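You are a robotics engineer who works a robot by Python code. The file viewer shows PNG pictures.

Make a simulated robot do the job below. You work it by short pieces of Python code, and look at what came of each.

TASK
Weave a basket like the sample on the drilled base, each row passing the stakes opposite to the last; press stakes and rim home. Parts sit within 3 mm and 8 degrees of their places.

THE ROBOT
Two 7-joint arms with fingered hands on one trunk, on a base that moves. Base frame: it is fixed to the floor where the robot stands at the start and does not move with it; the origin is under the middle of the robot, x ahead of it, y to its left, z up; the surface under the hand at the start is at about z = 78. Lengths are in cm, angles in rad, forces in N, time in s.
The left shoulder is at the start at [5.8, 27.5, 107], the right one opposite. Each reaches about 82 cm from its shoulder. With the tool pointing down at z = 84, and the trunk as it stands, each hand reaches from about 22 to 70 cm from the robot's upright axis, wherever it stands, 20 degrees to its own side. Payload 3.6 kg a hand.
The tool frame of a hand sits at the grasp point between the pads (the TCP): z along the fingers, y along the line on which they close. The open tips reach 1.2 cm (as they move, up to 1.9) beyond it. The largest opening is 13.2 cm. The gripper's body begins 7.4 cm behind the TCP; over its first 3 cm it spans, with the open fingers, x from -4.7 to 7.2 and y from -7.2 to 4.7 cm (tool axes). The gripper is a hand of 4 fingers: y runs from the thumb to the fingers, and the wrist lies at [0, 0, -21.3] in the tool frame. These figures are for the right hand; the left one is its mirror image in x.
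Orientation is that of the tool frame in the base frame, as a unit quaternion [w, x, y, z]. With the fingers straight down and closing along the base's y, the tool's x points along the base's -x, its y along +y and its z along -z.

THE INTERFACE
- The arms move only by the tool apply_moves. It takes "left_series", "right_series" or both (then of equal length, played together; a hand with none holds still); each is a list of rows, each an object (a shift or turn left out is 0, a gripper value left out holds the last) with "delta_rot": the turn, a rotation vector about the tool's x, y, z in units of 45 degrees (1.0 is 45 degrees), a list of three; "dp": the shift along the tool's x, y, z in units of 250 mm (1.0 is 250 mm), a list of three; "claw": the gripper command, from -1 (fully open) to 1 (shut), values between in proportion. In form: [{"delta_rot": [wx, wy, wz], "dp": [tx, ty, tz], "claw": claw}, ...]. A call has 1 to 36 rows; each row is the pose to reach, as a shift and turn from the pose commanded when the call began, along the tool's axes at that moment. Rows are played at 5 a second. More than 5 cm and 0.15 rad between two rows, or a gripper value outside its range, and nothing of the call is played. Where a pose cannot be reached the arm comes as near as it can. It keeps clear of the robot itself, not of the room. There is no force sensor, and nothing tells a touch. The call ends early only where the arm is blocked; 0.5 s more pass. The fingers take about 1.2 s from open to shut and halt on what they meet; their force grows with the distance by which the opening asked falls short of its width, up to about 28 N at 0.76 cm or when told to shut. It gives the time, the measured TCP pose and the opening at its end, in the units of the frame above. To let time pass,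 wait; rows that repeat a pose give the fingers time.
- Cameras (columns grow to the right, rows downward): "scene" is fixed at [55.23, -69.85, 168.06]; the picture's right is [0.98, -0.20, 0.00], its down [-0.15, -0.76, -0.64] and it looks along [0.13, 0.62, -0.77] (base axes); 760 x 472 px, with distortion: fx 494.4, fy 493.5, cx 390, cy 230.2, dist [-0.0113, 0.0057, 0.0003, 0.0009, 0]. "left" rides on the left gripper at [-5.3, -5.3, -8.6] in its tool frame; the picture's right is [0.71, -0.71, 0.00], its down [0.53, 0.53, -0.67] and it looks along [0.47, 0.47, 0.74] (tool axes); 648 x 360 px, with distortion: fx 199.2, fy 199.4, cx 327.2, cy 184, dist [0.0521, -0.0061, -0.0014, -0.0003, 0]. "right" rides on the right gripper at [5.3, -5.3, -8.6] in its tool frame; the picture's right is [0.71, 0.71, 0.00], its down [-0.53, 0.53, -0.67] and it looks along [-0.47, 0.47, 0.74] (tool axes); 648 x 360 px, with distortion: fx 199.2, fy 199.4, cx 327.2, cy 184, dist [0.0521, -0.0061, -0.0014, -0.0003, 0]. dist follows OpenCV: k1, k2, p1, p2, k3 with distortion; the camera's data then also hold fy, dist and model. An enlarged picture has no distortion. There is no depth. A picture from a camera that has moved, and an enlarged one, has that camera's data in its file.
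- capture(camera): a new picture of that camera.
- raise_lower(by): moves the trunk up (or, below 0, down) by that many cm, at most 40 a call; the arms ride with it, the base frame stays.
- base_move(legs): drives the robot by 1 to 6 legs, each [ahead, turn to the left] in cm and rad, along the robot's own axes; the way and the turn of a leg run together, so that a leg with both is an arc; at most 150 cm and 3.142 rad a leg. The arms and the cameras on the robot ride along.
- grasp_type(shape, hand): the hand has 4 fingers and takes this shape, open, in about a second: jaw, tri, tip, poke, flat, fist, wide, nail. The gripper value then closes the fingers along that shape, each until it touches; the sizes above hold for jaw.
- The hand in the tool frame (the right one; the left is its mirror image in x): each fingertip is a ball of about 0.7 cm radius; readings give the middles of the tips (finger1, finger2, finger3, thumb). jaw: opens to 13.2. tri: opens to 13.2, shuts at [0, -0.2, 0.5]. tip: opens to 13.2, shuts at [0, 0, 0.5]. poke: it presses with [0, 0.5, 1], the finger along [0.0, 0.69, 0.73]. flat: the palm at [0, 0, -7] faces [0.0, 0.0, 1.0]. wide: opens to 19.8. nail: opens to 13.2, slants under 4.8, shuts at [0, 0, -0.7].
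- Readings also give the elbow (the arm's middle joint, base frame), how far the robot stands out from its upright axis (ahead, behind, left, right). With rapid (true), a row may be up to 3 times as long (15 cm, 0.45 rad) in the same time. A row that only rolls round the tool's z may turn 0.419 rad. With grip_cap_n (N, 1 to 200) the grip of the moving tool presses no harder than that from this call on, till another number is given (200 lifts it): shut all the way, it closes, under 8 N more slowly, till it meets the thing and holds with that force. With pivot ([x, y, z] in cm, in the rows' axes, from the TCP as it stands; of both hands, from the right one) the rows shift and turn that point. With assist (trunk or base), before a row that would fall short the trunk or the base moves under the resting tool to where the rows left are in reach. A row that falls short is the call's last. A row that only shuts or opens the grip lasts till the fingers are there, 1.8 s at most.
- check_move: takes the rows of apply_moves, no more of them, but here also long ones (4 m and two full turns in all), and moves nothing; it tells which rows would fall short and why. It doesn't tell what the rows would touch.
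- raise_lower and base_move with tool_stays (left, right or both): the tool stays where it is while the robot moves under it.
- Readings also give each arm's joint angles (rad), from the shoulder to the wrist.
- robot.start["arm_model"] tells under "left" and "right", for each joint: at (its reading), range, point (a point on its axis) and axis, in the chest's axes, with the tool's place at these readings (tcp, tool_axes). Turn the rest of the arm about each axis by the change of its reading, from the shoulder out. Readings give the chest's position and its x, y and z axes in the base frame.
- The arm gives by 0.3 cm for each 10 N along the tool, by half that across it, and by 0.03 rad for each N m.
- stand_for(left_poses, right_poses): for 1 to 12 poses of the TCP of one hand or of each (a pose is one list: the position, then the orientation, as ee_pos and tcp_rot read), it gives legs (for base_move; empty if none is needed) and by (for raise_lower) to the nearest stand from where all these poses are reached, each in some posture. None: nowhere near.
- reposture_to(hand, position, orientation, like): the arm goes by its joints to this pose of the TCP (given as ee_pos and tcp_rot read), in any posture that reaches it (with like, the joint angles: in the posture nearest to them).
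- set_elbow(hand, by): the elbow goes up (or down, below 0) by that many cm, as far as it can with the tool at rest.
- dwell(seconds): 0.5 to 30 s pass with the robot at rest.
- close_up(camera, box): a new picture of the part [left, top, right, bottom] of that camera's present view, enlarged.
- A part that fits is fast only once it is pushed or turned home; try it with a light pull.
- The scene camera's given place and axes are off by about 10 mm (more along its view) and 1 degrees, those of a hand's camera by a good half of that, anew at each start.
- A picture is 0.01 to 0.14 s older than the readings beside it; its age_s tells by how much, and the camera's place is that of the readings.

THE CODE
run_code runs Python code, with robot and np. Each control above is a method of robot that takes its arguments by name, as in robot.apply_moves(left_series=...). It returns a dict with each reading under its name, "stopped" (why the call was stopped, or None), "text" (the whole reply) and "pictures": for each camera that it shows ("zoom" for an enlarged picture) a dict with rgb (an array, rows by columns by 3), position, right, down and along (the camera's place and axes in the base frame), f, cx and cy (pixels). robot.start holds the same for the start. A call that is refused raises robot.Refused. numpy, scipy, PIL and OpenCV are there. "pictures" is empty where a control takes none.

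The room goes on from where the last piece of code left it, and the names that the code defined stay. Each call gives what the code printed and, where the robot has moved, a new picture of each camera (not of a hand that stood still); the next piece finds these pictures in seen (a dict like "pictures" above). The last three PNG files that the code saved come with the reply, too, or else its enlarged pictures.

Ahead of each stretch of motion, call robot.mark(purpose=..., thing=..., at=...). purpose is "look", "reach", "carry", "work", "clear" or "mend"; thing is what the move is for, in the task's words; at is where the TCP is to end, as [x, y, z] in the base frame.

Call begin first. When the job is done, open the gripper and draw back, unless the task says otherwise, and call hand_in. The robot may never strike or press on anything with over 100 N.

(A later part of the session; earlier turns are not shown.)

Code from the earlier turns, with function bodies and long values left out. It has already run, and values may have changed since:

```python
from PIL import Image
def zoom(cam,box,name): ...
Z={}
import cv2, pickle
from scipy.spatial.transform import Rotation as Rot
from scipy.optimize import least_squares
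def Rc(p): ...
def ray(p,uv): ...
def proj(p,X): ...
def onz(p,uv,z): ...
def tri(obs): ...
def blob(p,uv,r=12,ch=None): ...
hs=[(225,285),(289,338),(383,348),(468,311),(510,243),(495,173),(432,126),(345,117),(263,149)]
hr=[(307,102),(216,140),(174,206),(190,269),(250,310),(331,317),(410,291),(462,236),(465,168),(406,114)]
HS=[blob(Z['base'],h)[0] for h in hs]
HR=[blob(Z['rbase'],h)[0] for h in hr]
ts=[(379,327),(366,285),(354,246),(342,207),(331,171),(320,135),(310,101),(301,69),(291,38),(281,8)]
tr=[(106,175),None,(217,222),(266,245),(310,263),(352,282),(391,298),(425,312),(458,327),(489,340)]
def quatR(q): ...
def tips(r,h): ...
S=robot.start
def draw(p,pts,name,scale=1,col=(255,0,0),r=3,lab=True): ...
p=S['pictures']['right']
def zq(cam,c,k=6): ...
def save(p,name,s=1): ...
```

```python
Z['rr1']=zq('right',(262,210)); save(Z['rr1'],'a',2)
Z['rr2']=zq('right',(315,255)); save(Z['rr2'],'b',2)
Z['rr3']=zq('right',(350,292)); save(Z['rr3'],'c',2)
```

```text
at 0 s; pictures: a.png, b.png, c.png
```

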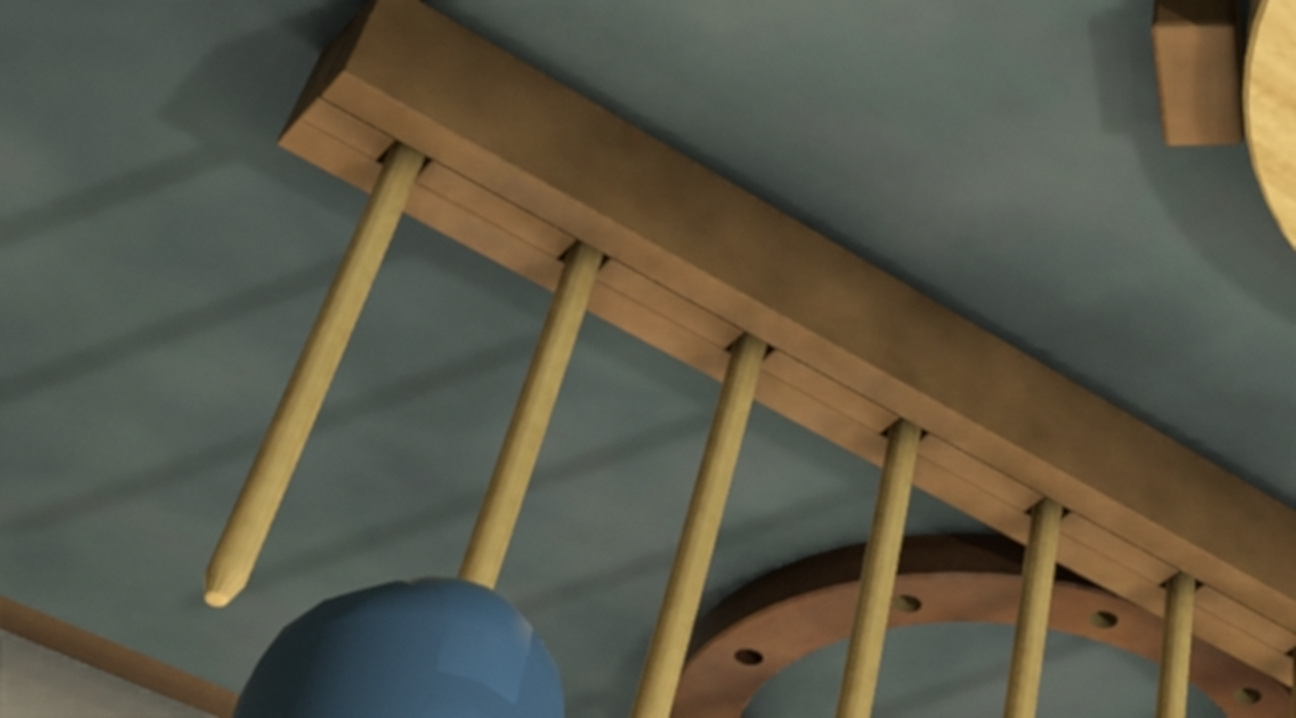

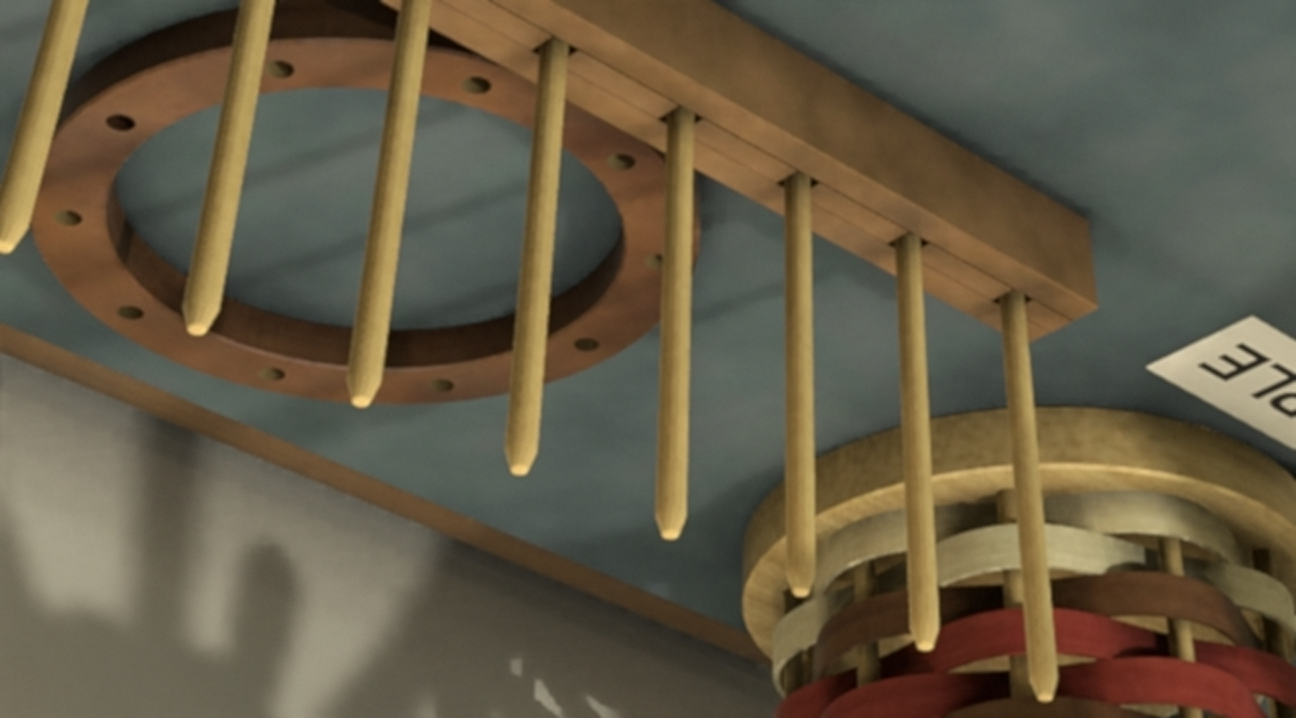

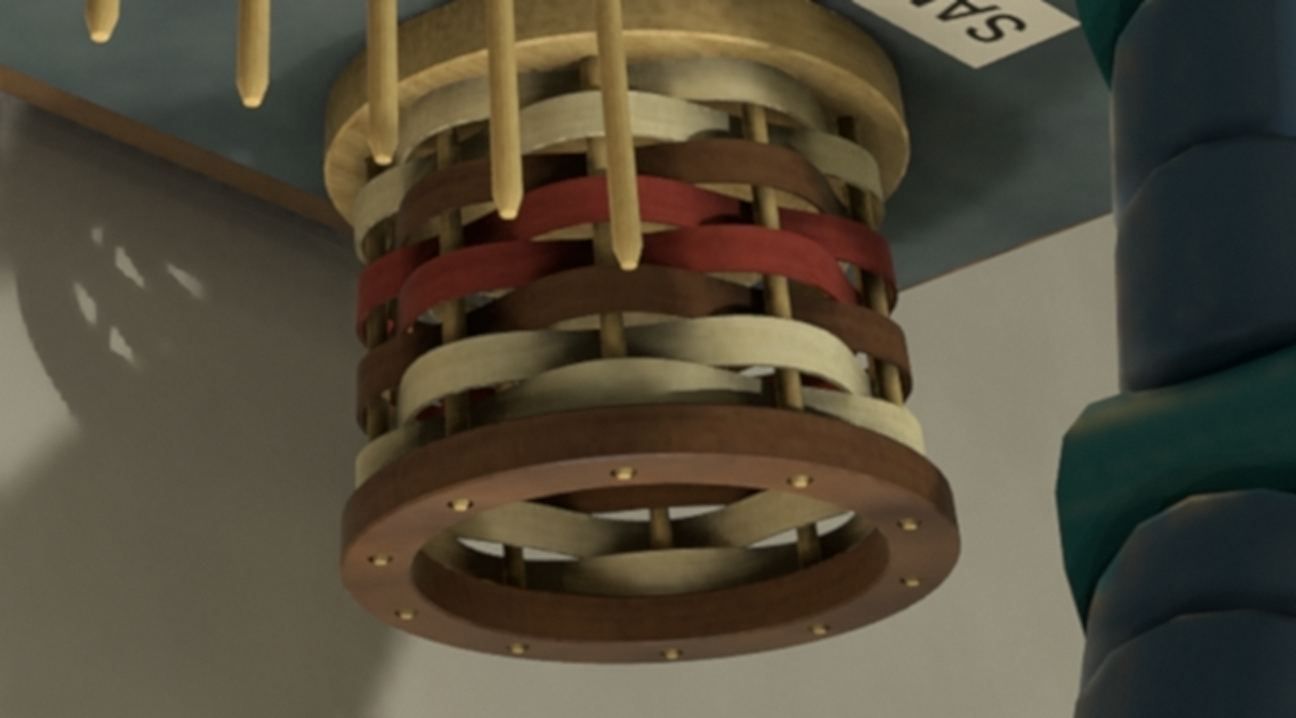

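```python
for k,p in Z.items():
    if 'cam' not in p: p['cam']='right' if k in('rsample','rbase','rrack','rsample2') else 'scene'
    p['view']='s' if p['cam']=='scene' else 'v0'
PR0=dict(S['pictures']['right'],cam='right',view='v0'); PL0=dict(S['pictures']['left'],cam='left',view='l0')
OBS=[]
def h2(uv,s=2): return ((uv[0]+.5)/s-.5,(uv[1]+.5)/s-.5)
def ob(p,name,uv,sig=0.7,s=1): OBS.append((p,name,np.array(h2(uv,s)),sig))
# base holes: index k at angle ph+36k ; k=0 is at about -90deg (toward -y)
for i,h in enumerate(HS): ob(Z['base'],('B',(i-2)%10),h,0.4)
for i,h in enumerate(HR): ob(Z['rbase'],('B',(i-1)%10),h,0.4)
for k,uv in zip([0,1,2,3,4,5,6,7,8,9],[(991,729),(1178,646),(1250,493),(1185,334),(1016,226),(806,205),(625,277),(542,421),(592,585),(765,705)]): ob(Z['rim'],('M',k),uv,0.6,2)
for k,uv in zip([0,1,2,3,4,5,7,8,9],[(120,122),(67,217),(130,312),(271,374),(441,385),(586,344),(622,160),(476,85),(280,69)]): ob(Z['rr2'],('M',k),uv,0.6,2)
for k,uv in zip([0,1,2,3],[(875,441),(820,266),(774,103),None]):
    if uv: ob(Z['rk1'],('T',k),uv,0.7,2)
for k,uv in zip([3,4,5,6,7,8,9],[(900,863),(856,714),(811,566),(765,420),(726,288),(687,157),(646,30)]): ob(Z['rk2'],('T',k),uv,0.7,2)
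ob(Z['rr1'],('T',0),(217,599),0.7,2)
for k,uv in zip(range(2,10),[(5,247),(197,329),(361,402),(519,470),(670,535),(800,593),(925,647),(1045,697)]): ob(Z['rr2'],('T',k),uv,0.8,2)
# rack top corners
ob(Z['rk1'],('K',0),(791,857),0.8,2); ob(Z['rk1'],('K',1),(927,834),0.8,2); ob(Z['rk2'],('K',2),(562,318),0.8,2)
ob(Z['rr1'],('K',0),(345,69),0.8,2); ob(Z['rr1'],('K',1),(278,143),0.8,2); ob(Z['rr2'],('K',2),(1098,305),0.8,2)
ob(Z['rk1'],('K0b',0),(786,927),1.0,2); ob(Z['rk1'],('K0b',1),(916,906),1.0,2); ob(Z['rr2'],('K0b',2),(1089,221),1.0,2)
# label corners on table
ob(Z['rk2'],('L',0),(502,186),0.8,2); ob(Z['rk2'],('L',1),(664,167),0.8,2); ob(Z['rr2'],('L',0),(1253,316),0.8,2); ob(Z['rr2'],('L',1),(1146,367),0.8,2)
# sample tips
for k,uv in zip(range(10),[(316,210),(415,218),(498,189),(531,135),(505,76),(431,38),(339,29),(259,55),(221,106),(241,167)]): ob(Z['sample2'],('S',k),uv,0.8)
for k,uv in zip(range(10),[(624,474),(460,506),(380,561),(405,616),(517,650),(671,655),(820,631),(911,583),(909,525),(800,482)]): ob(Z['rr3'],('S',k),uv,0.8,2)
# finger hubs: (hand, finger direction in tool, side sign, which)
def hub(p,h,r,d,side,wh,uv,sig,s=2): ob(p,('H',tuple(r[h+'_ee_pos']),tuple(r[h+'_tcp_rot']),d,side,wh),uv,sig,s)
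hub(Z['lh'],'left',S,(1,0),(0,-1),'m',(436,508),2); hub(Z['lh'],'left',S,(1,0),(0,-1),'d',(422,618),2)
hub(Z['lh'],'left',S,(-1,0),(0,-1),'m',(991,463),2); hub(Z['lh'],'left',S,(-1,0),(0,-1),'d',(1055,566),2)
hub(Z['rh'],'right',S,(-1,0),(0,-1),'m',(902,377),2); hub(Z['rh'],'right',S,(-1,0),(0,-1),'d',(968,450),2)
hub(PR0,'right',S,(0,-1),(1,0),'d',(251,120),3); hub(PR0,'right',S,(1,0),(0,-1),'d',(968,124),3); hub(PR0,'right',S,(1,0),(0,-1),'m',(1020,282),3)
hub(PR0,'right',S,(0,1),(1,0),'d',(824,516),1.5); hub(PR0,'right',S,(0,1),(1,0),'m',(845,608),1.5); hub(PR0,'right',S,(-1,0),(0,-1),'m',(428,610),1.5)
for d,uv in [((1,0),(418,676)),((-1,0),(1091,618)),((0,-1),(760,840)),((0,1),(760,470))]: hub(Z['lh'],'left',S,d,(0,0),'t',uv,3)
for d,uv in [((-1,0),(1000,478)),((0,-1),(641,848))]: hub(Z['rh'],'right',S,d,(0,0),'t',uv,3)
PAR={ # name:(value, prior mean, sigma)
 'scene':(np.zeros(6),[1,1,2,.0175,.0175,.0175]),'right':(np.zeros(6),[.6,.6,1.2,.01,.01,.01]),'left':(np.zeros(6),[.6,.6,1.2,.01,.01,.01]),
 'B':(np.array([58.5,-1,81,-1.57]),[9,9,9,1]),'R':(np.array([7.1]),[1]),'M':(np.array([80,0,80,-1.57]),[9,9,9,1]),'S':(np.array([82,24,91,-2.2]),[9,9,9,1]),
 'T':(np.c_[np.full(10,71.),np.linspace(-17,13,10)].ravel(),[9]*20),'Tz':(np.array([90.]),[9]),
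 'K':(np.array([70,-19,72,-19,70,15.]),[9]*6),'Kz':(np.array([81.]),[9]),'tz':(np.array([78.]),[3]),'L':(np.array([70,22,72,22.]),[9]*4),
 'hm':(np.array([6.8,-3.5,.9]),[1,2,.3]),'hd':(np.array([7.5,-1.2,.8]),[1,1,.3]),'ht':(np.array([7.6,.5,0]),[.2,.2,.01])}
EST={k:v[0].copy() for k,v in PAR.items()}
def point(n,E):
    t=n[0]
    if t in('B','M','S'):
        c=E[t];a=c[3]+n[1]*np.pi/5;return np.array([c[0]+E['R'][0]*np.cos(a),c[1]+E['R'][0]*np.sin(a),c[2]])
    if t=='T': return np.r_[E['T'][2*n[1]:2*n[1]+2],E['Tz']]
    if t=='K': return np.r_[E['K'][2*n[1]:2*n[1]+2],E['Kz']]
    if t=='K0b': return np.r_[E['K'][2*n[1]:2*n[1]+2],E['tz']]
    if t=='L': return np.r_[E['L'][2*n[1]:2*n[1]+2],E['tz']+0.03]
    if t=='H':
        g=E['h'+n[5]]; d=np.array(n[3]); s=np.array(n[4])
        return np.array(n[1])+quatR(n[2])@np.r_[d*g[0]+s*g[2],g[1]]
    return E[t]
def fix(p,E=None):
    E=E or EST; c=E[p['cam']].copy()
    if 'V'+p['view'] in E: c=c+E['V'+p['view']]
    R=Rc(p); u,_,vt=np.linalg.svd(R); R=u@vt
    R2=R@Rot.from_rotvec(c[3:]).as_matrix()
    q=dict(p); q['position']=np.array(p['position'])+R@c[:3]; q['right'],q['down'],q['along']=R2.T
    return q
def solve(verbose=True):
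    keys=list(PAR); sz=[len(PAR[k][0]) for k in keys]; off=np.r_[0,np.cumsum(sz)]
    for k in keys: EST.setdefault(k,PAR[k][0].copy())
    un=lambda x:{k:x[off[i]:off[i+1]] for i,k in enumerate(keys)}
    groups={}
    for o in OBS: groups.setdefault(id(o[0]),[]).append(o)
    G=list(groups.values())
    def res(x):
        E=un(x); out=[]; cache={}
        for g in G:
            P=[]
            for o in g:
                if o[1] not in cache: cache[o[1]]=point(o[1],E)
                P.append(cache[o[1]])
            out.append(((proj(fix(g[0][0],E),np.array(P))-np.array([o[2] for o in g]))/np.array([o[3] for o in g])[:,None]).ravel())
        out+= [(E[k]-PAR[k][0])/np.array(PAR[k][1]) for k in keys]
        return np.concatenate(out)
    s=least_squares(res,np.concatenate([EST[k] for k in keys]),loss='soft_l1',f_scale=2.5,x_scale='jac')
    EST.update({k:v.copy() for k,v in un(s.x).items()})
    sd=un(np.sqrt(np.diag(np.linalg.inv(s.jac.T@s.jac))))
    r=res(s.x); i=0
    for g in G:
        for o in g:
            if np.hypot(*r[i:i+2])>3: print('big',o[0]['view'],o[1][0],o[1][1] if o[1][0]!='H' and len(o[1])>1 else o[1][3:],r[i:i+2]*o[3])
            i+=2
    print('rms',np.sqrt(np.mean(r[:i]**2)))
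    if verbose:
        for k in keys: print(k,EST[k],'+-',sd[k] if k!='T' else sd[k][:2])
    return sd
sd=solve()
```

```text
big s B 8 [-3.066  3.371]
rms 0.8792581666866437
scene [ 0.408 -0.54   0.516 -0.008  0.028 -0.016] +- [0.131 0.162 0.207 0.001 0.001 0.001]
right [ 0.411 -0.304  1.576  0.005  0.008  0.009] +- [0.033 0.136 0.156 0.001 0.001 0.001]
left [ 0.  0. -0.  0.  0.  0.] +- [0.6  0.6  1.2  0.01 0.01 0.01]
B [58.428 -0.63  81.081 -1.567] +- [0.046 0.073 0.224 0.001]
R [7.001] +- [0.016]
M [85.065  4.045 80.503 -1.57 ] +- [0.095 0.094 0.229 0.001]
S [86.325 29.496 91.254 -2.194] +- [0.1   0.142 0.222 0.002]
T [ 75.002 -16.687  74.966 -13.101  75.005  -9.612  74.942  -5.909  74.955  -2.432  74.937   1.166  74.896   4.875  74.907   8.362  74.905  11.95   74.842
  15.578] +- [0.073 0.058]
Tz [90.894] +- [0.215]
K [ 73.853 -18.538  76.228 -18.522  73.671  17.417] +- [0.076 0.062 0.08  0.063 0.078 0.114]
Kz [81.61] +- [0.224]
tz [79.303] +- [0.23]
L [73.62  23.911 77.205 23.904] +- [0.084 0.134 0.091 0.135]
hm [ 5.91  -4.005  0.706] +- [0.039 0.203 0.047]
hd [ 6.911 -1.402  0.675] +- [0.043 0.208 0.067]
ht [7.476 0.479 0.   ] +- [0.062 0.188 0.01 ]
at 0 s; pictures: none, as the robot has not moved
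```

```python
OBS[:]=[o for o in OBS if not(o[0]['view']=='s' and o[1]==('B',8))]
PS0=dict(S['pictures']['scene'],cam='scene',view='s'); ps=fix(PS0); tz=EST['tz'][0]
for n,uv in dict(fl=(258,118),fr=(284,470),back_r=(590,430),back_l=(446,102),cream=(386,377),brown=(500,350),red=(311,138)).items(): print(n,onz(ps,uv,tz))
for z in (10,20,25,30,35): print('robot base front',z,onz(ps,(238,350),z),onz(ps,(236,420),z))
for z in (115,120,125,130,135): print('shelf',z,onz(ps,(612,185),z),onz(ps,(495,10),z),onz(ps,(760,165),z))
for z in (100,110,120): print('switch',z,onz(ps,(635,222),z))
def down(yaw): # tool pointing down, turned by yaw about base z
    return Rot.from_euler('z',yaw,degrees=True).as_matrix()@np.diag([-1.,1,-1])
def Rq(R):
    q=Rot.from_matrix(R).as_quat(); return [float(q[3]),float(q[0]),float(q[1]),float(q[2])]
def pose(p,yaw): return [float(a) for a in p]+Rq(down(yaw))
print(robot.stand_for(right_poses=[pose([75,-16.7,89],45),pose([75,15.6,89],45),pose([75,15.6,102],45),pose([51.4,0,89],45),pose([85,4,82],0),pose([85,4,96],0),pose([80,-35,81],0),pose([60,-35,81],0)]))
Z['robot']=zq('scene',(200,380),2.5); save(Z['robot'],'a')
print(robot.check_move.__doc__)
```

```text
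fl [45.005 46.684 79.303]
fr [ 45.55  -46.299  79.303]
back_r [ 98.66  -50.239  79.303]
back_l [99.278 45.176 79.303]
cream [ 65.266 -33.842  79.303]
brown [ 88.131 -32.713  79.303]
red [58.664 35.733 79.303]
robot base front 10 [25.029 12.694 10.   ] [ 24.026 -11.026  10.   ]
robot base front 20 [26.975  7.511 20.   ] [ 26.036 -14.708  20.   ]
robot base front 25 [27.948  4.92  25.   ] [ 27.041 -16.549  25.   ]
robot base front 30 [28.921  2.328 30.   ] [ 28.045 -18.39   30.   ]
robot base front 35 [29.894 -0.263 35.   ] [ 29.05  -20.231  35.   ]
shelf 115 [101.256 -24.876 115.   ] [101.543  29.388 115.   ] [127.422 -24.892 115.   ]
shelf 120 [ 96.966 -29.057 120.   ] [ 97.226  20.088 120.   ] [120.664 -29.072 120.   ]
shelf 125 [ 92.676 -33.239 125.   ] [ 92.909  10.788 125.   ] [113.906 -33.252 125.   ]
shelf 130 [ 88.386 -37.42  130.   ] [ 88.592   1.488 130.   ] [107.147 -37.431 130.   ]
shelf 135 [ 84.096 -41.601 135.   ] [ 84.275  -7.812 135.   ] [100.389 -41.611 135.   ]
switch 100 [113.769 -21.857 100.   ]
switch 110 [105.242 -28.819 110.   ]
switch 120 [ 96.714 -35.781 120.   ]
{'stopped': None, 'text': 'legs: [[0.0, -0.785], [31.82, 0.0], [0.0, 2.356]]\nby: 20.0', 'legs': [[0.0, -0.785], [31.82, 0.0], [0.0, 2.356]], 'by': 20.0, 'pictures': {}}
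None
at 0 s; pictures: scene, a.png
```

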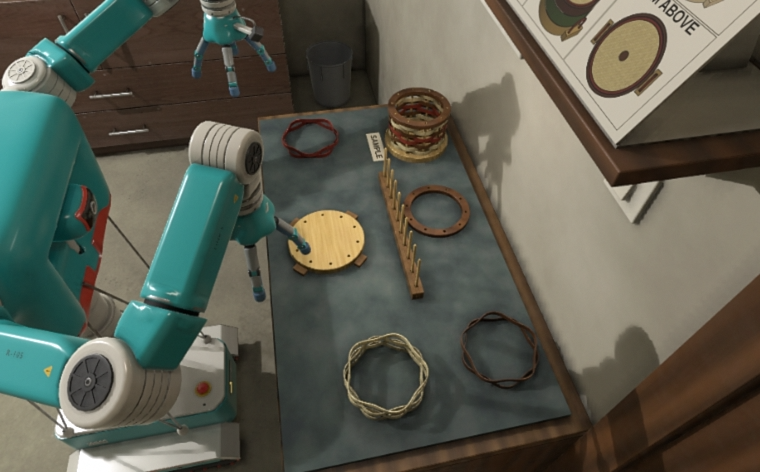

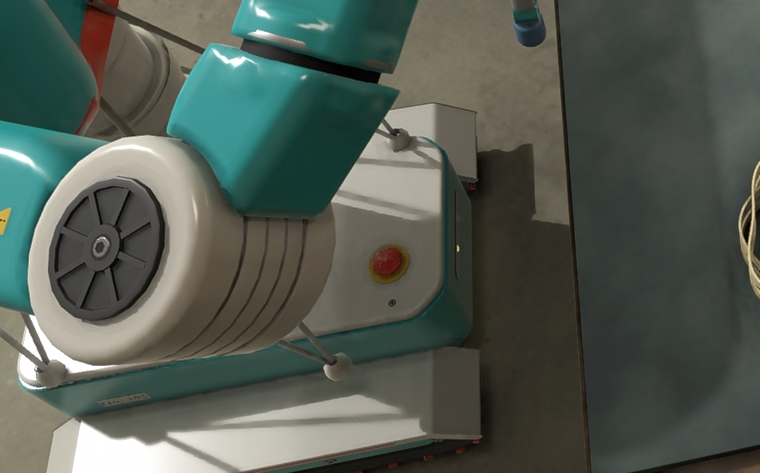

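```python
CMD={h:(np.array(S[h+'_ee_pos']),quatR(S[h+'_tcp_rot'])) for h in('left','right')}
def row(h,p,R,claw=None):
    p0,R0=CMD[h]
    d={'dp':[float(a) for a in R0.T@(np.array(p,float)-p0)/25],'delta_rot':[float(a) for a in Rot.from_matrix(R0.T@R).as_rotvec()/(np.pi/4)]}
    if claw is not None: d['claw']=float(claw)
    return d
def chk(h,poses,dx=0):
    r=robot.check_move(**{h+'_series':[row(h,np.array(p)-[dx,0,0],down(y) if np.isscalar(y) else y) for p,y in poses]})
    return r['text']
for h,ps_ in [('right',[([75,-16.7,95],-45),([75,-16.7,89],-45),([75,-2.4,95],-45),([75,-2.4,89],-45),([51.7,-2.8,94],-45),([51.7,-2.8,89],-45)]),
             ('right',[([81,-33,95],-90),([81,-33,81],-90)]),
             ('left',[([75,15.6,95],-135),([75,15.6,89],-135),([75,1.2,95],-135),([75,1.2,89],-135),([51.7,1.5,94],-135),([51.7,1.5,89],-135)]),
             ('left',[([85,4,95],-45),([85,4,81],-45)])]:
    print(h,chk(h,ps_,17)); print()
Z['front']=zq('right',(370,100),2); save(Z['front'],'a',2)
Z['lfront']=zq('left',(300,70),2); save(Z['lfront'],'b',2)
```

```text
right every row is in reach
right fingertips at the last pose, as now bent (base frame): [[29.6, 2.3, 88.7], [39.8, 2.3, 88.7], [39.8, -7.9, 88.7], [29.5, -7.9, 88.7]]

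right every row is in reach
right fingertips at the last pose, as now bent (base frame): [[64.0, -25.8, 80.6], [71.2, -33.0, 80.6], [64.0, -40.2, 80.6], [56.7, -33.0, 80.6]]

left left hand would fall short: row 1, 2, 3, 4 (row 1: joint 7 at its end (1 is at the shoulder); short by 0.8 cm and 0.087 rad; another posture of the arm reaches the last pose; with assist the robot looks for a place from which the rows are in reach)
left fingertips at the last pose, as now bent (base frame): [[29.5, -3.7, 88.6], [39.8, -3.7, 88.6], [39.8, 6.7, 88.6], [29.5, 6.7, 88.6]]

left left hand would fall short: row 1, 2 (row 1: the arm is stretched; short by 9.0 cm and 0.192 rad; no clear posture reaches the last pose from here; it does with the base 10.0 cm ahead and 0.0 to the left and the trunk moved by -15.0; with assist the robot looks for a place from which the rows are in reach)
left fingertips at the last pose, as now bent (base frame): [[73.1, -1.1, 80.7], [73.1, 9.2, 80.7], [62.8, 9.2, 80.6], [62.8, -1.2, 80.6]]
at 0 s; pictures: scene, a.png, b.png
```

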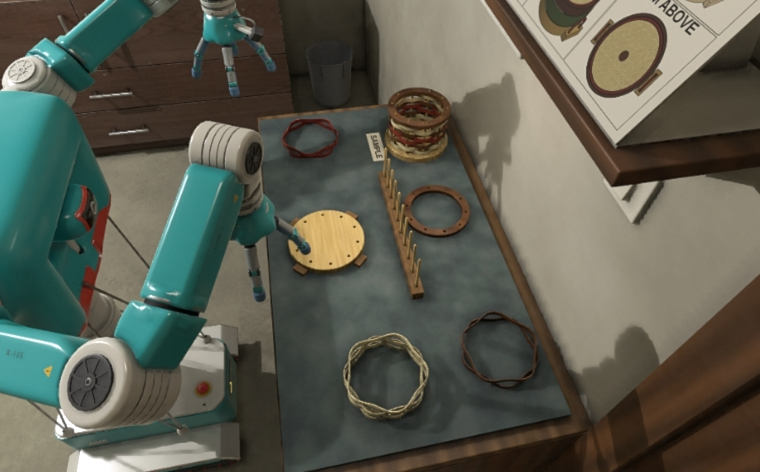

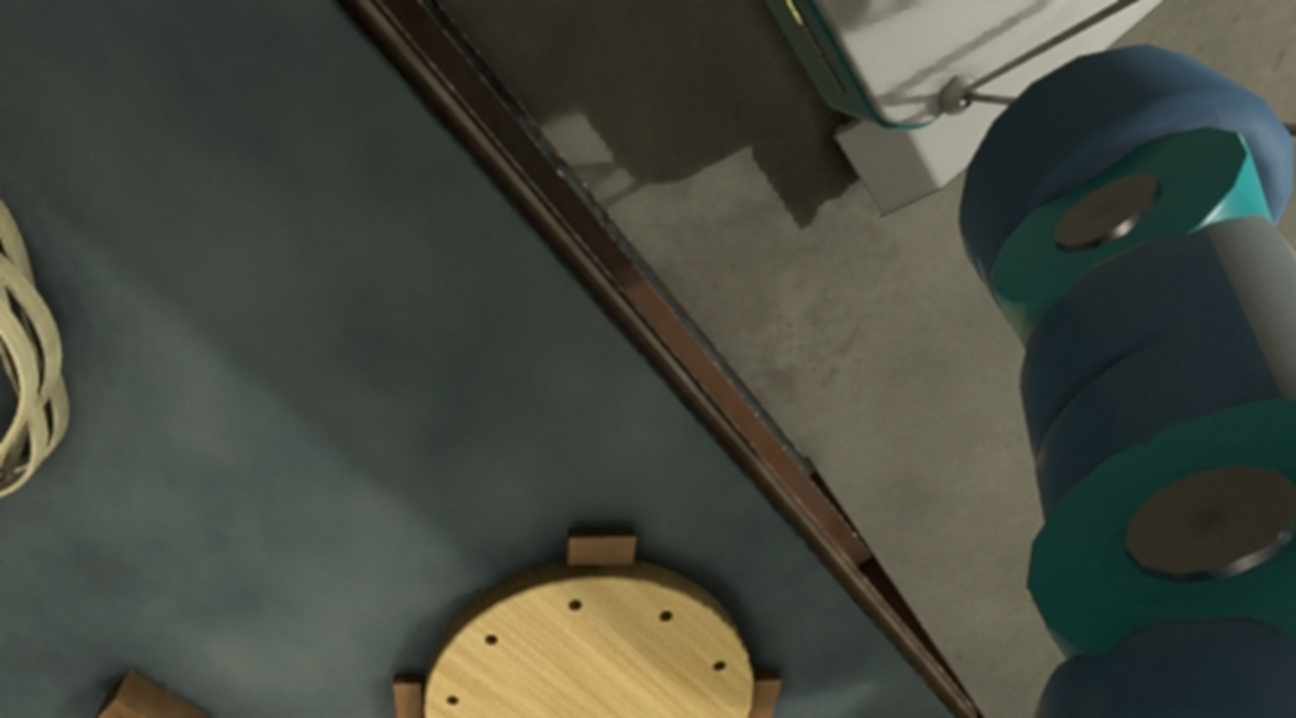

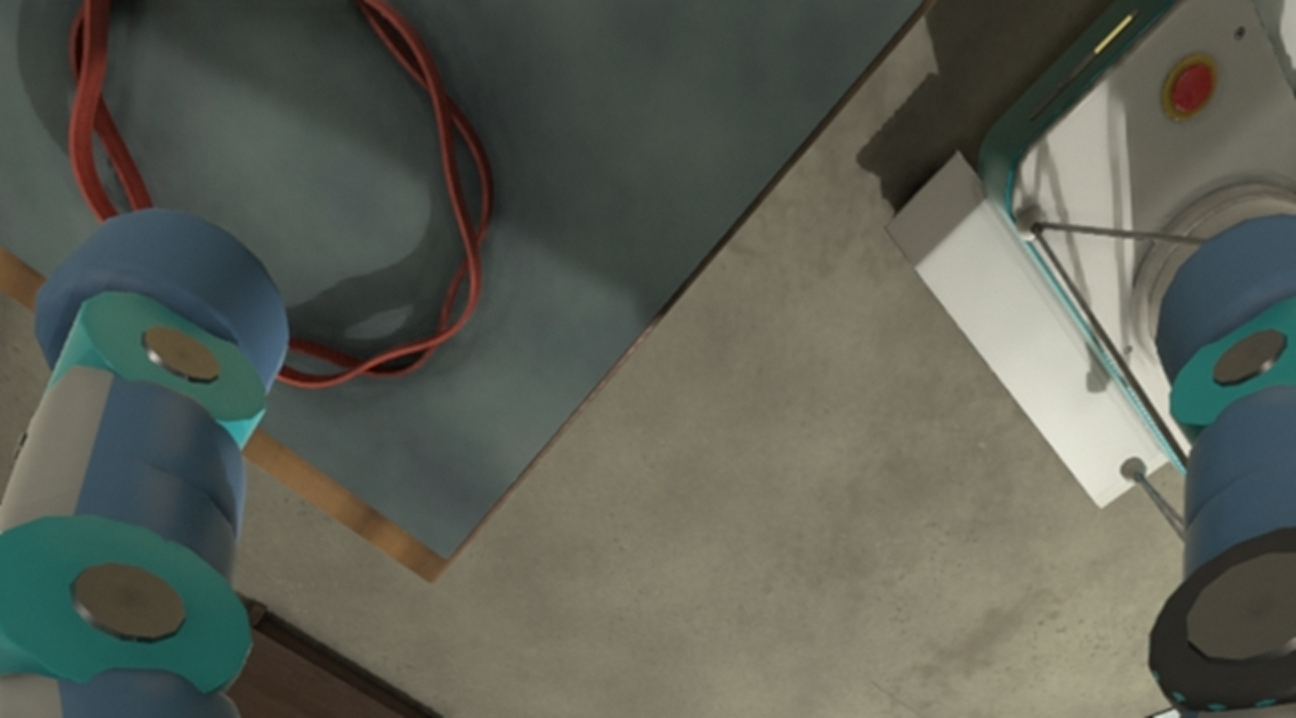

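```python
pf=fix(dict(Z['front'],view='v0')); pr=fix(dict(Z['robot'],view='s'))
print('cab bottom',[onz(pf,h2(uv),z) for uv in[(440,8),(600,205),(808,462)] for z in (0,8)])
print('table edge',[onz(pf,h2(uv),tz) for uv in[(350,0),(640,312),(960,705)]])
print('fender',tri([(pf,h2((882,213))),(pr,(476,111))]))
print('logo',tri([(pf,h2((795,12))),(pr,(459,249))]))
AM=S['arm_model']
def fk(h,q,chest):
    m=AM[h]; T=np.eye(4); pts=[]
    for i in range(7):
        a=np.array(m['axis'][i]);a=a/np.linalg.norm(a);p=np.array(m['point'][i])
        R=Rot.from_rotvec(a*(q[i]-m['at'][i])).as_matrix(); Ti=np.eye(4);Ti[:3,:3]=R;Ti[:3,3]=p-R@p
        pts.append(T[:3,:3]@p+T[:3,3]); T=T@Ti
    cp,cR=chest
    return cp+cR@(T[:3,:3]@np.array(m['tcp'])+T[:3,3]), cR@T[:3,:3]@np.array(m['tool_axes']).T, cp+np.array(pts)@cR.T
def chest(r,dx=0,dz=0): return np.array(r['chest position'])+[dx,0,dz],np.array(r['chest axes']).T
def ik(h,p,R,q0,ch,w=0.02):
    rg=np.array(AM[h]['range']); q0=np.clip(q0,rg[:,0]+1e-3,rg[:,1]-1e-3)
    def f(q):
        a,b,_=fk(h,q,ch); return np.r_[a-p,30*Rot.from_matrix(b.T@R).as_rotvec(),w*(q-q0)]
    s=least_squares(f,q0,bounds=(rg[:,0],rg[:,1])); return s.x,np.linalg.norm(f(s.x)[:6])
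print(fk('right',S['right_joint angles'],chest(S)))
ch=chest(S,17)
for h,L in [('right',[([75,-16.7,95],-45),([75,-2.4,89],-45),([51.7,-2.8,89],-45),([65,-2.8,89],-45),([81,-33,81],-90),([81,-33,81],90),([58,-33,83],90),([58,-7,85],0)]),('left',[([75,15.6,95],-45),([75,1.2,89],-45),([75,1.2,95],-45),([51.7,1.5,89],-45),([58,29,81],0)])]:
    for p,y in L:
        q,e=ik(h,np.array(p),down(y),np.array(S[h+'_joint angles']),ch); print(h,p,y,q,round(e,2),fk(h,q,ch)[2][3])
```

```text
cab bottom [array([ 46.913, -25.004,   0.   ]), array([ 46.549, -25.013,   8.   ]), array([46.706,  0.813,  0.   ]), array([46.357, -1.04 ,  8.   ]), array([46.406, 47.849,  0.   ]), array([46.078, 42.637,  8.   ])]
table edge [array([ 45.095, -27.151,  79.303]), array([ 44.452, -13.749,  79.303]), array([44.737, 14.677, 79.303])]
fender (array([25.287, 20.429, 11.421]), [0.1023753853545722, 0.10237538535458365])
logo (array([24.623, -3.092, 19.858]), [0.09063652076072559, 0.09063652076072638])
(array([ 46.578, -20.885, 104.957]), array([[-1.   ,  0.001,  0.   ],
       [ 0.001,  1.   , -0.002],
       [-0.   , -0.001, -1.   ]]), array([[  3.545, -21.52 , 104.801],
       [  5.703, -27.68 , 106.718],
       [ 13.332, -32.855, 108.356],
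       [ 32.424, -42.616, 113.444],
       [ 38.598, -36.682, 117.915],
       [ 46.575, -20.855, 126.244],
       [ 46.572, -20.863, 120.747]]))
right [75, -16.7, 95] -45 [ 1.626  0.642 -1.054  1.094  1.534 -1.806  0.002] 0.0 [ 53.152 -34.491 109.673]
right [75, -2.4, 89] -45 [ 1.691  0.227 -1.136  0.724  1.48  -1.671  0.04 ] 0.0 [ 53.422 -21.508 107.665]
right [51.7, -2.8, 89] -45 [ 1.517  0.492 -1.071  1.954  1.572 -1.763  0.962] 0.0 [ 53.802 -31.129 104.769]
right [65, -2.8, 89] -45 [ 1.56   0.44  -1.082  1.425  1.498 -1.741  0.492] 0.0 [ 53.992 -29.152 105.608]
right [81, -33, 81] -90 [ 1.417  0.671 -1.113  0.652  1.436 -1.546  0.248] 0.0 [ 52.397 -37.265 103.382]
right [81, -33, 81] 90 [ 1.431  0.677 -1.164  0.652  1.481 -1.53  -2.892] 0.0 [ 52.417 -37.303 103.722]
right [58, -33, 83] 90 [ 1.091  1.349 -0.992  2.059  1.55  -1.526 -2.193] 0.0 [ 38.864 -54.674 105.62 ]
right [58, -7, 85] 0 [ 1.406  0.595 -1.093  1.84   1.468 -1.72  -0.079] 0.0 [ 52.853 -35.201 102.308]
left [75, 15.6, 95] -45 [ 1.689  0.646 -1.18   1.081 -1.508  1.739 -1.56 ] 0.0 [ 53.067  33.844 111.293]
left [75, 1.2, 89] -45 [ 1.747  0.201 -1.265  0.664 -1.532  1.618 -1.544] 0.0 [ 53.078  20.07  108.808]
left [75, 1.2, 95] -45 [ 1.853  0.19  -1.235  0.565 -1.496  1.711 -1.595] 0.0 [ 52.364  18.765 112.05 ]
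left [51.7, 1.5, 89] -45 [ 1.615  0.5   -1.171  1.923 -1.514  1.656 -0.607] 0.0 [ 53.911  30.257 107.677]
left [58, 29, 81] 0 [ 1.209  1.265 -1.17   2.071 -1.625  1.454 -0.504] 0.0 [ 41.645  52.639 105.802]
at 0 s; pictures: none, as the robot has not moved
```

```python
robot.mark(purpose='reach',thing='stakes in the rack',at=[63.7,-20.8,104.7])
r=robot.base_move(legs=[[17,0]])
print(r['text']); LAST=r
```

```text
clock: 1.7
left_ee_pos: [61.49, 23.51, 109.58]
left_tcp_rot: [-0.002, -0.001, 1.0, 0.0]
left_grip_width: 13.17
left_shape: jaw
left_fingertips: [[-7.31, -0.07, 0.49], [0.02, 7.23, 0.56], [7.36, 0.0, 0.55], [-0.02, -7.28, 0.56]]
left_joint angles: [1.801, 1.073, -0.972, 1.614, -1.201, 2.011, -0.503]
left_elbow: [46.62, 44.46, 117.72]
right_ee_pos: [63.73, -20.72, 104.72]
right_tcp_rot: [-0.001, 0.0, 1.0, -0.001]
right_grip_width: 13.2
right_shape: jaw
right_fingertips: [[7.19, 0.03, 0.5], [0.02, 7.26, 0.46], [-7.25, -0.02, 0.59], [-0.02, -7.23, 0.49]]
right_joint angles: [1.649, 0.941, -0.873, 1.609, 1.784, -2.011, -0.468]
right_elbow: [49.15, -42.51, 113.4]
trunk travel left (down, up): [-32.5, 35.1]
robot x, y, heading: [16.93, 0.17, 0.002]
stands out: [54.9, 25.1, 51.8, 49.9]
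chest position: [18.78, 0.05, 104.77]
chest axes: [[0.9968, 0.0006, -0.0799], [-0.0006, 1.0, 0.0], [0.0799, 0.0001, 0.9968]]
at 2 s; pictures: scene, right, left
```

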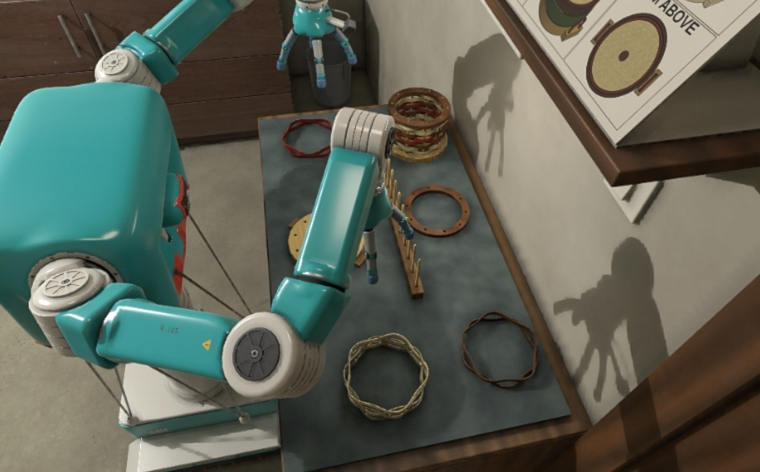

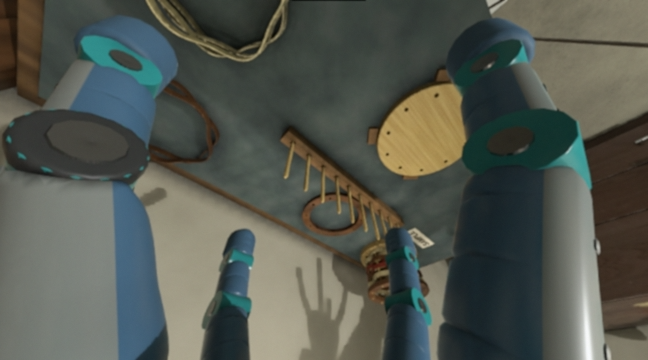

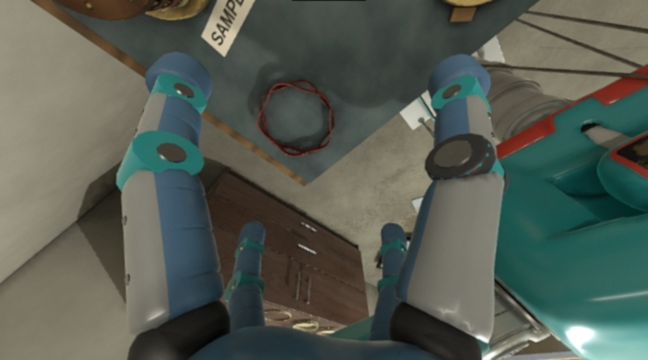

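```python
from scipy.ndimage import map_coordinates, gaussian_filter
from scipy.optimize import minimize
VN=[0]
def newview(cam):
    VN[0]+=1; v=('r%d' if cam=='right' else 'l%d')%VN[0]
    p=dict(robot.capture(camera=cam)['pictures'][cam],cam=cam,view=v); p['z']=[]
    return p
def useview(p):
    if p['cam']!='scene': PAR.setdefault('V'+p['view'],(np.zeros(6),[.03,.03,.03,.0012,.0012,.0012]))
def zat(P,X,k=6,margin=40,reuse=True):
    if reuse:
        for z in P['z']:
            uv=proj(fix(z),X)[0]; H,W=z['rgb'].shape[:2]
            if margin<uv[0]<W-margin and margin<uv[1]<H-margin: return z
    uv=proj(fix(P),X)[0]; H,W=P['rgb'].shape[:2]
    c=(np.array(X)-fix(P)['position'])@Rc(fix(P))
    if c[2]<1 or not(2<uv[0]<W-2 and 2<uv[1]<H-2): return None
    z=zq(P['cam'],uv,k); z['view']=P['view']; P['z'].append(z); return z
def circ(X,r,n=32):
    a=np.linspace(0,2*np.pi,n,endpoint=False); return np.array(X)+r*np.c_[np.cos(a),np.sin(a),0*a]
def discfit(z,X,r,sign,search=14,d=1.5):
    f=fix(z); c=proj(f,X)[0]; P=proj(f,circ(X,r)); t=np.roll(P,-1,0)-np.roll(P,1,0)
    n=np.c_[t[:,1],-t[:,0]]; n/=np.linalg.norm(n,axis=1)[:,None]; n*=np.sign(np.sum(n*(P-c),1))[:,None]
    g=gaussian_filter(np.sqrt(z['rgb'][...,:2].astype(float).mean(2)),0.7)
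    def sc(s):
        s=np.atleast_2d(s)[:,None,:]
        a=P+n*d+s; b=P-n*d+s
        v=sign*(map_coordinates(g,[a[...,1],a[...,0]],order=1,mode='nearest')-map_coordinates(g,[b[...,1],b[...,0]],order=1,mode='nearest'))
        return np.tanh(v/2.0).mean(1)
    G=np.array([(i,j) for i in range(-search,search+1) for j in range(-search,search+1)],float)
    s0=G[np.argmax(sc(G))]
    G=s0+np.array([(i,j) for i in np.arange(-1,1.01,.1) for j in np.arange(-1,1.01,.1)])
    v=sc(G); s=G[np.argmax(v)]
    return c+s,float(v.max()),s,P+s
RAD={'B':(0.335,1),'M':(0.335,1),'T':(0.16,-1),'S':(0.16,-1),'U':(0.16,-1)}
def tile(z,uv,P,lab,w=30,s=3):
    M=np.array([[s,0,w*s-uv[0]*s],[0,s,w*s-uv[1]*s]],float)
    im=cv2.warpAffine(z['rgb'],M,(2*w*s,2*w*s),flags=cv2.INTER_CUBIC)
    if P is not None:
        for q in P[::2]: cv2.circle(im,tuple(int(round(a)) for a in M@np.r_[q,1]),1,(0,255,255),-1)
    cv2.putText(im,lab,(2,12),0,0.42,(255,255,255),1); return im
def sheet(T,name='a',nc=8):
    if not T: return
    T=list(T)+[0*T[0]]*(-len(T)%nc)
    save(np.vstack([np.hstack(T[i:i+nc]) for i in range(0,len(T),nc)]),name)
def find(P,names,search=14,name='a'):
    out=[];T=[]
    for n in names:
        X=point(n,EST); z=zat(P,X)
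        if z is None: continue
        uv,sc,s,C=discfit(z,X,*RAD[n[0]],search=search)
        out.append((z,n,uv,sc,s)); T.append(tile(z,uv,C,'%s%d %.2f %.1f,%.1f'%(n[0],n[1],sc,*s)))
    sheet(T,name); return out
def accept(F,skip=(),thr=0.35,sig=0.6):
    k=0
    for z,n,uv,sc,s in F:
        if sc>thr and '%s%d'%n[:2] not in skip: useview(z); OBS.append((z,n,uv,sig)); k+=1
    return k
ALL=lambda t,ks=range(10):[(t,k) for k in ks]
P1=newview('right'); F1=find(P1,ALL('B')+ALL('M')+ALL('T'))
PL1=newview('left'); Z['lb']=zq('left',(470,20),4); save(Z['lb'],'b',2); Z['ll']=zq('left',(200,30),3); save(Z['ll'],'c',2)
```

```text
at 2 s; pictures: a.png, b.png, c.png
```

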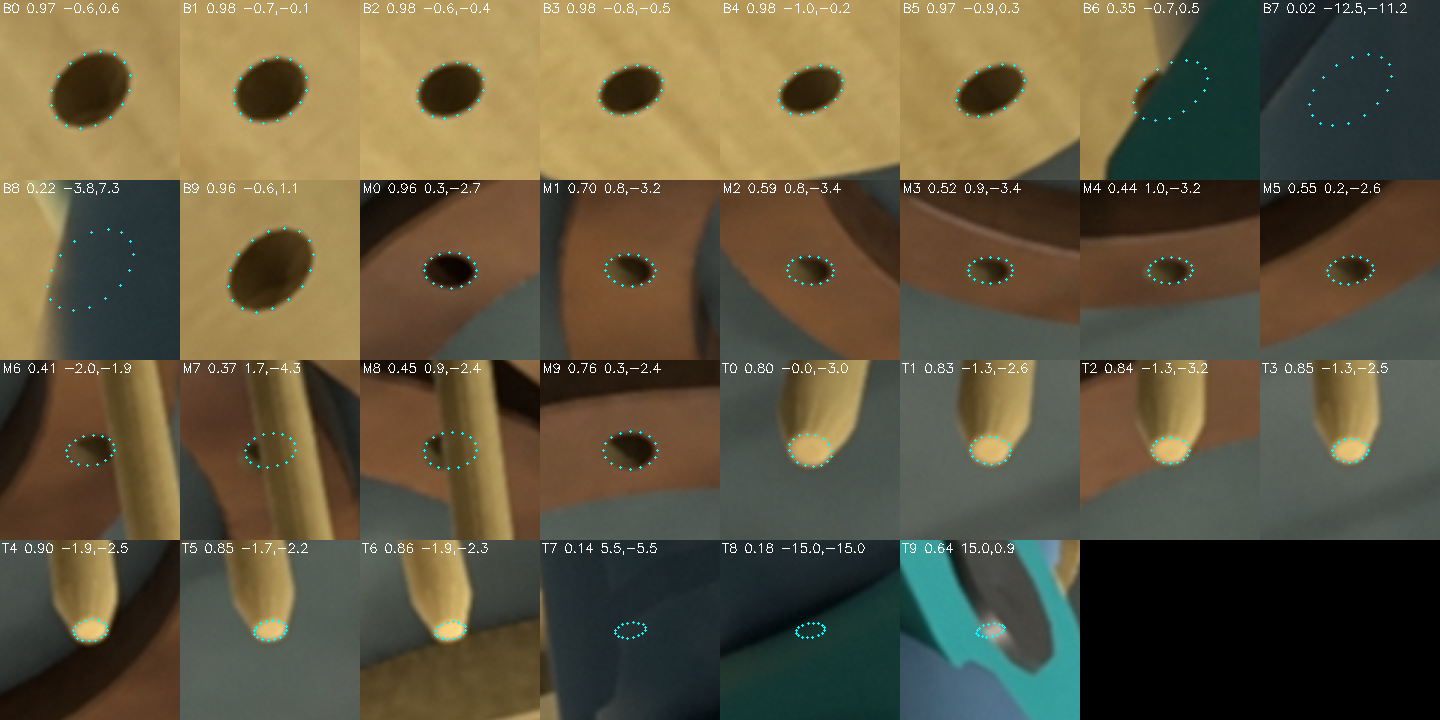

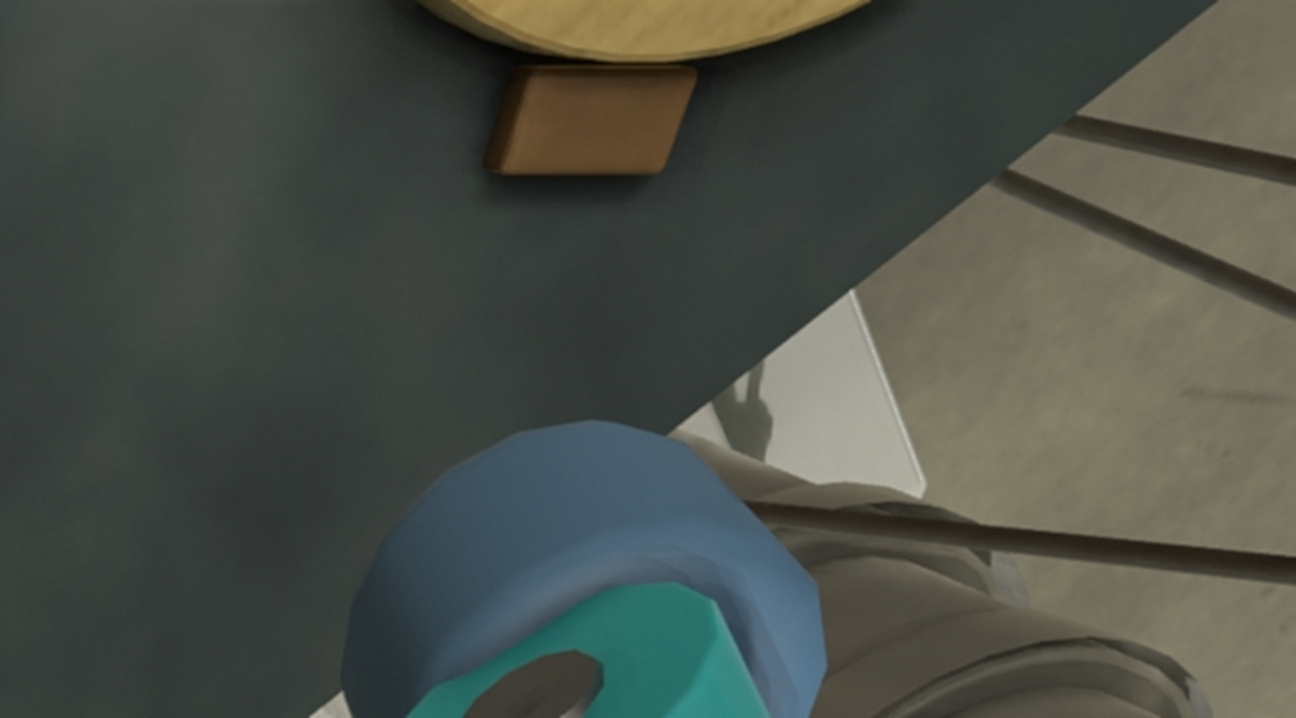

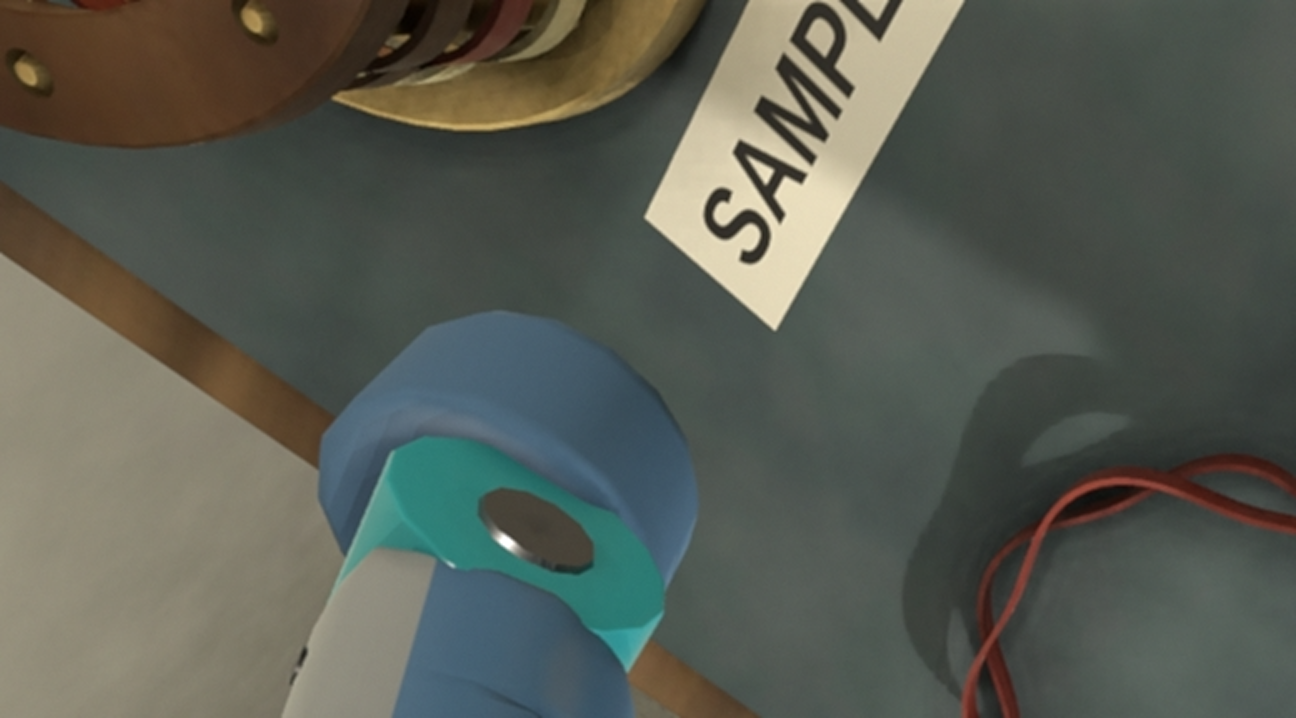

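```python
accept(F1,skip=('B6','B7','B8','M6','M7','M8','T7','T8','T9'))
useview(PR0)
LZ=[zq('left',c,6) for c in[(180,95),(172,150),(452,92),(245,265),(395,260)]]
save(np.vstack([np.hstack([LZ[0]['rgb'],LZ[1]['rgb']]),np.hstack([LZ[2]['rgb'],LZ[3]['rgb']]),np.hstack([LZ[4]['rgb'],0*LZ[4]['rgb']])]),'a')
Z['lh2']=zq('scene',(318,50),5); save(Z['lh2'],'b',2)
Z['rh2']=zq('scene',(390,240),5); save(Z['rh2'],'c',2)
print(LZ[0]['rgb'].shape)
```

```text
(359, 648, 3)
at 2 s; pictures: a.png, b.png, c.png
```

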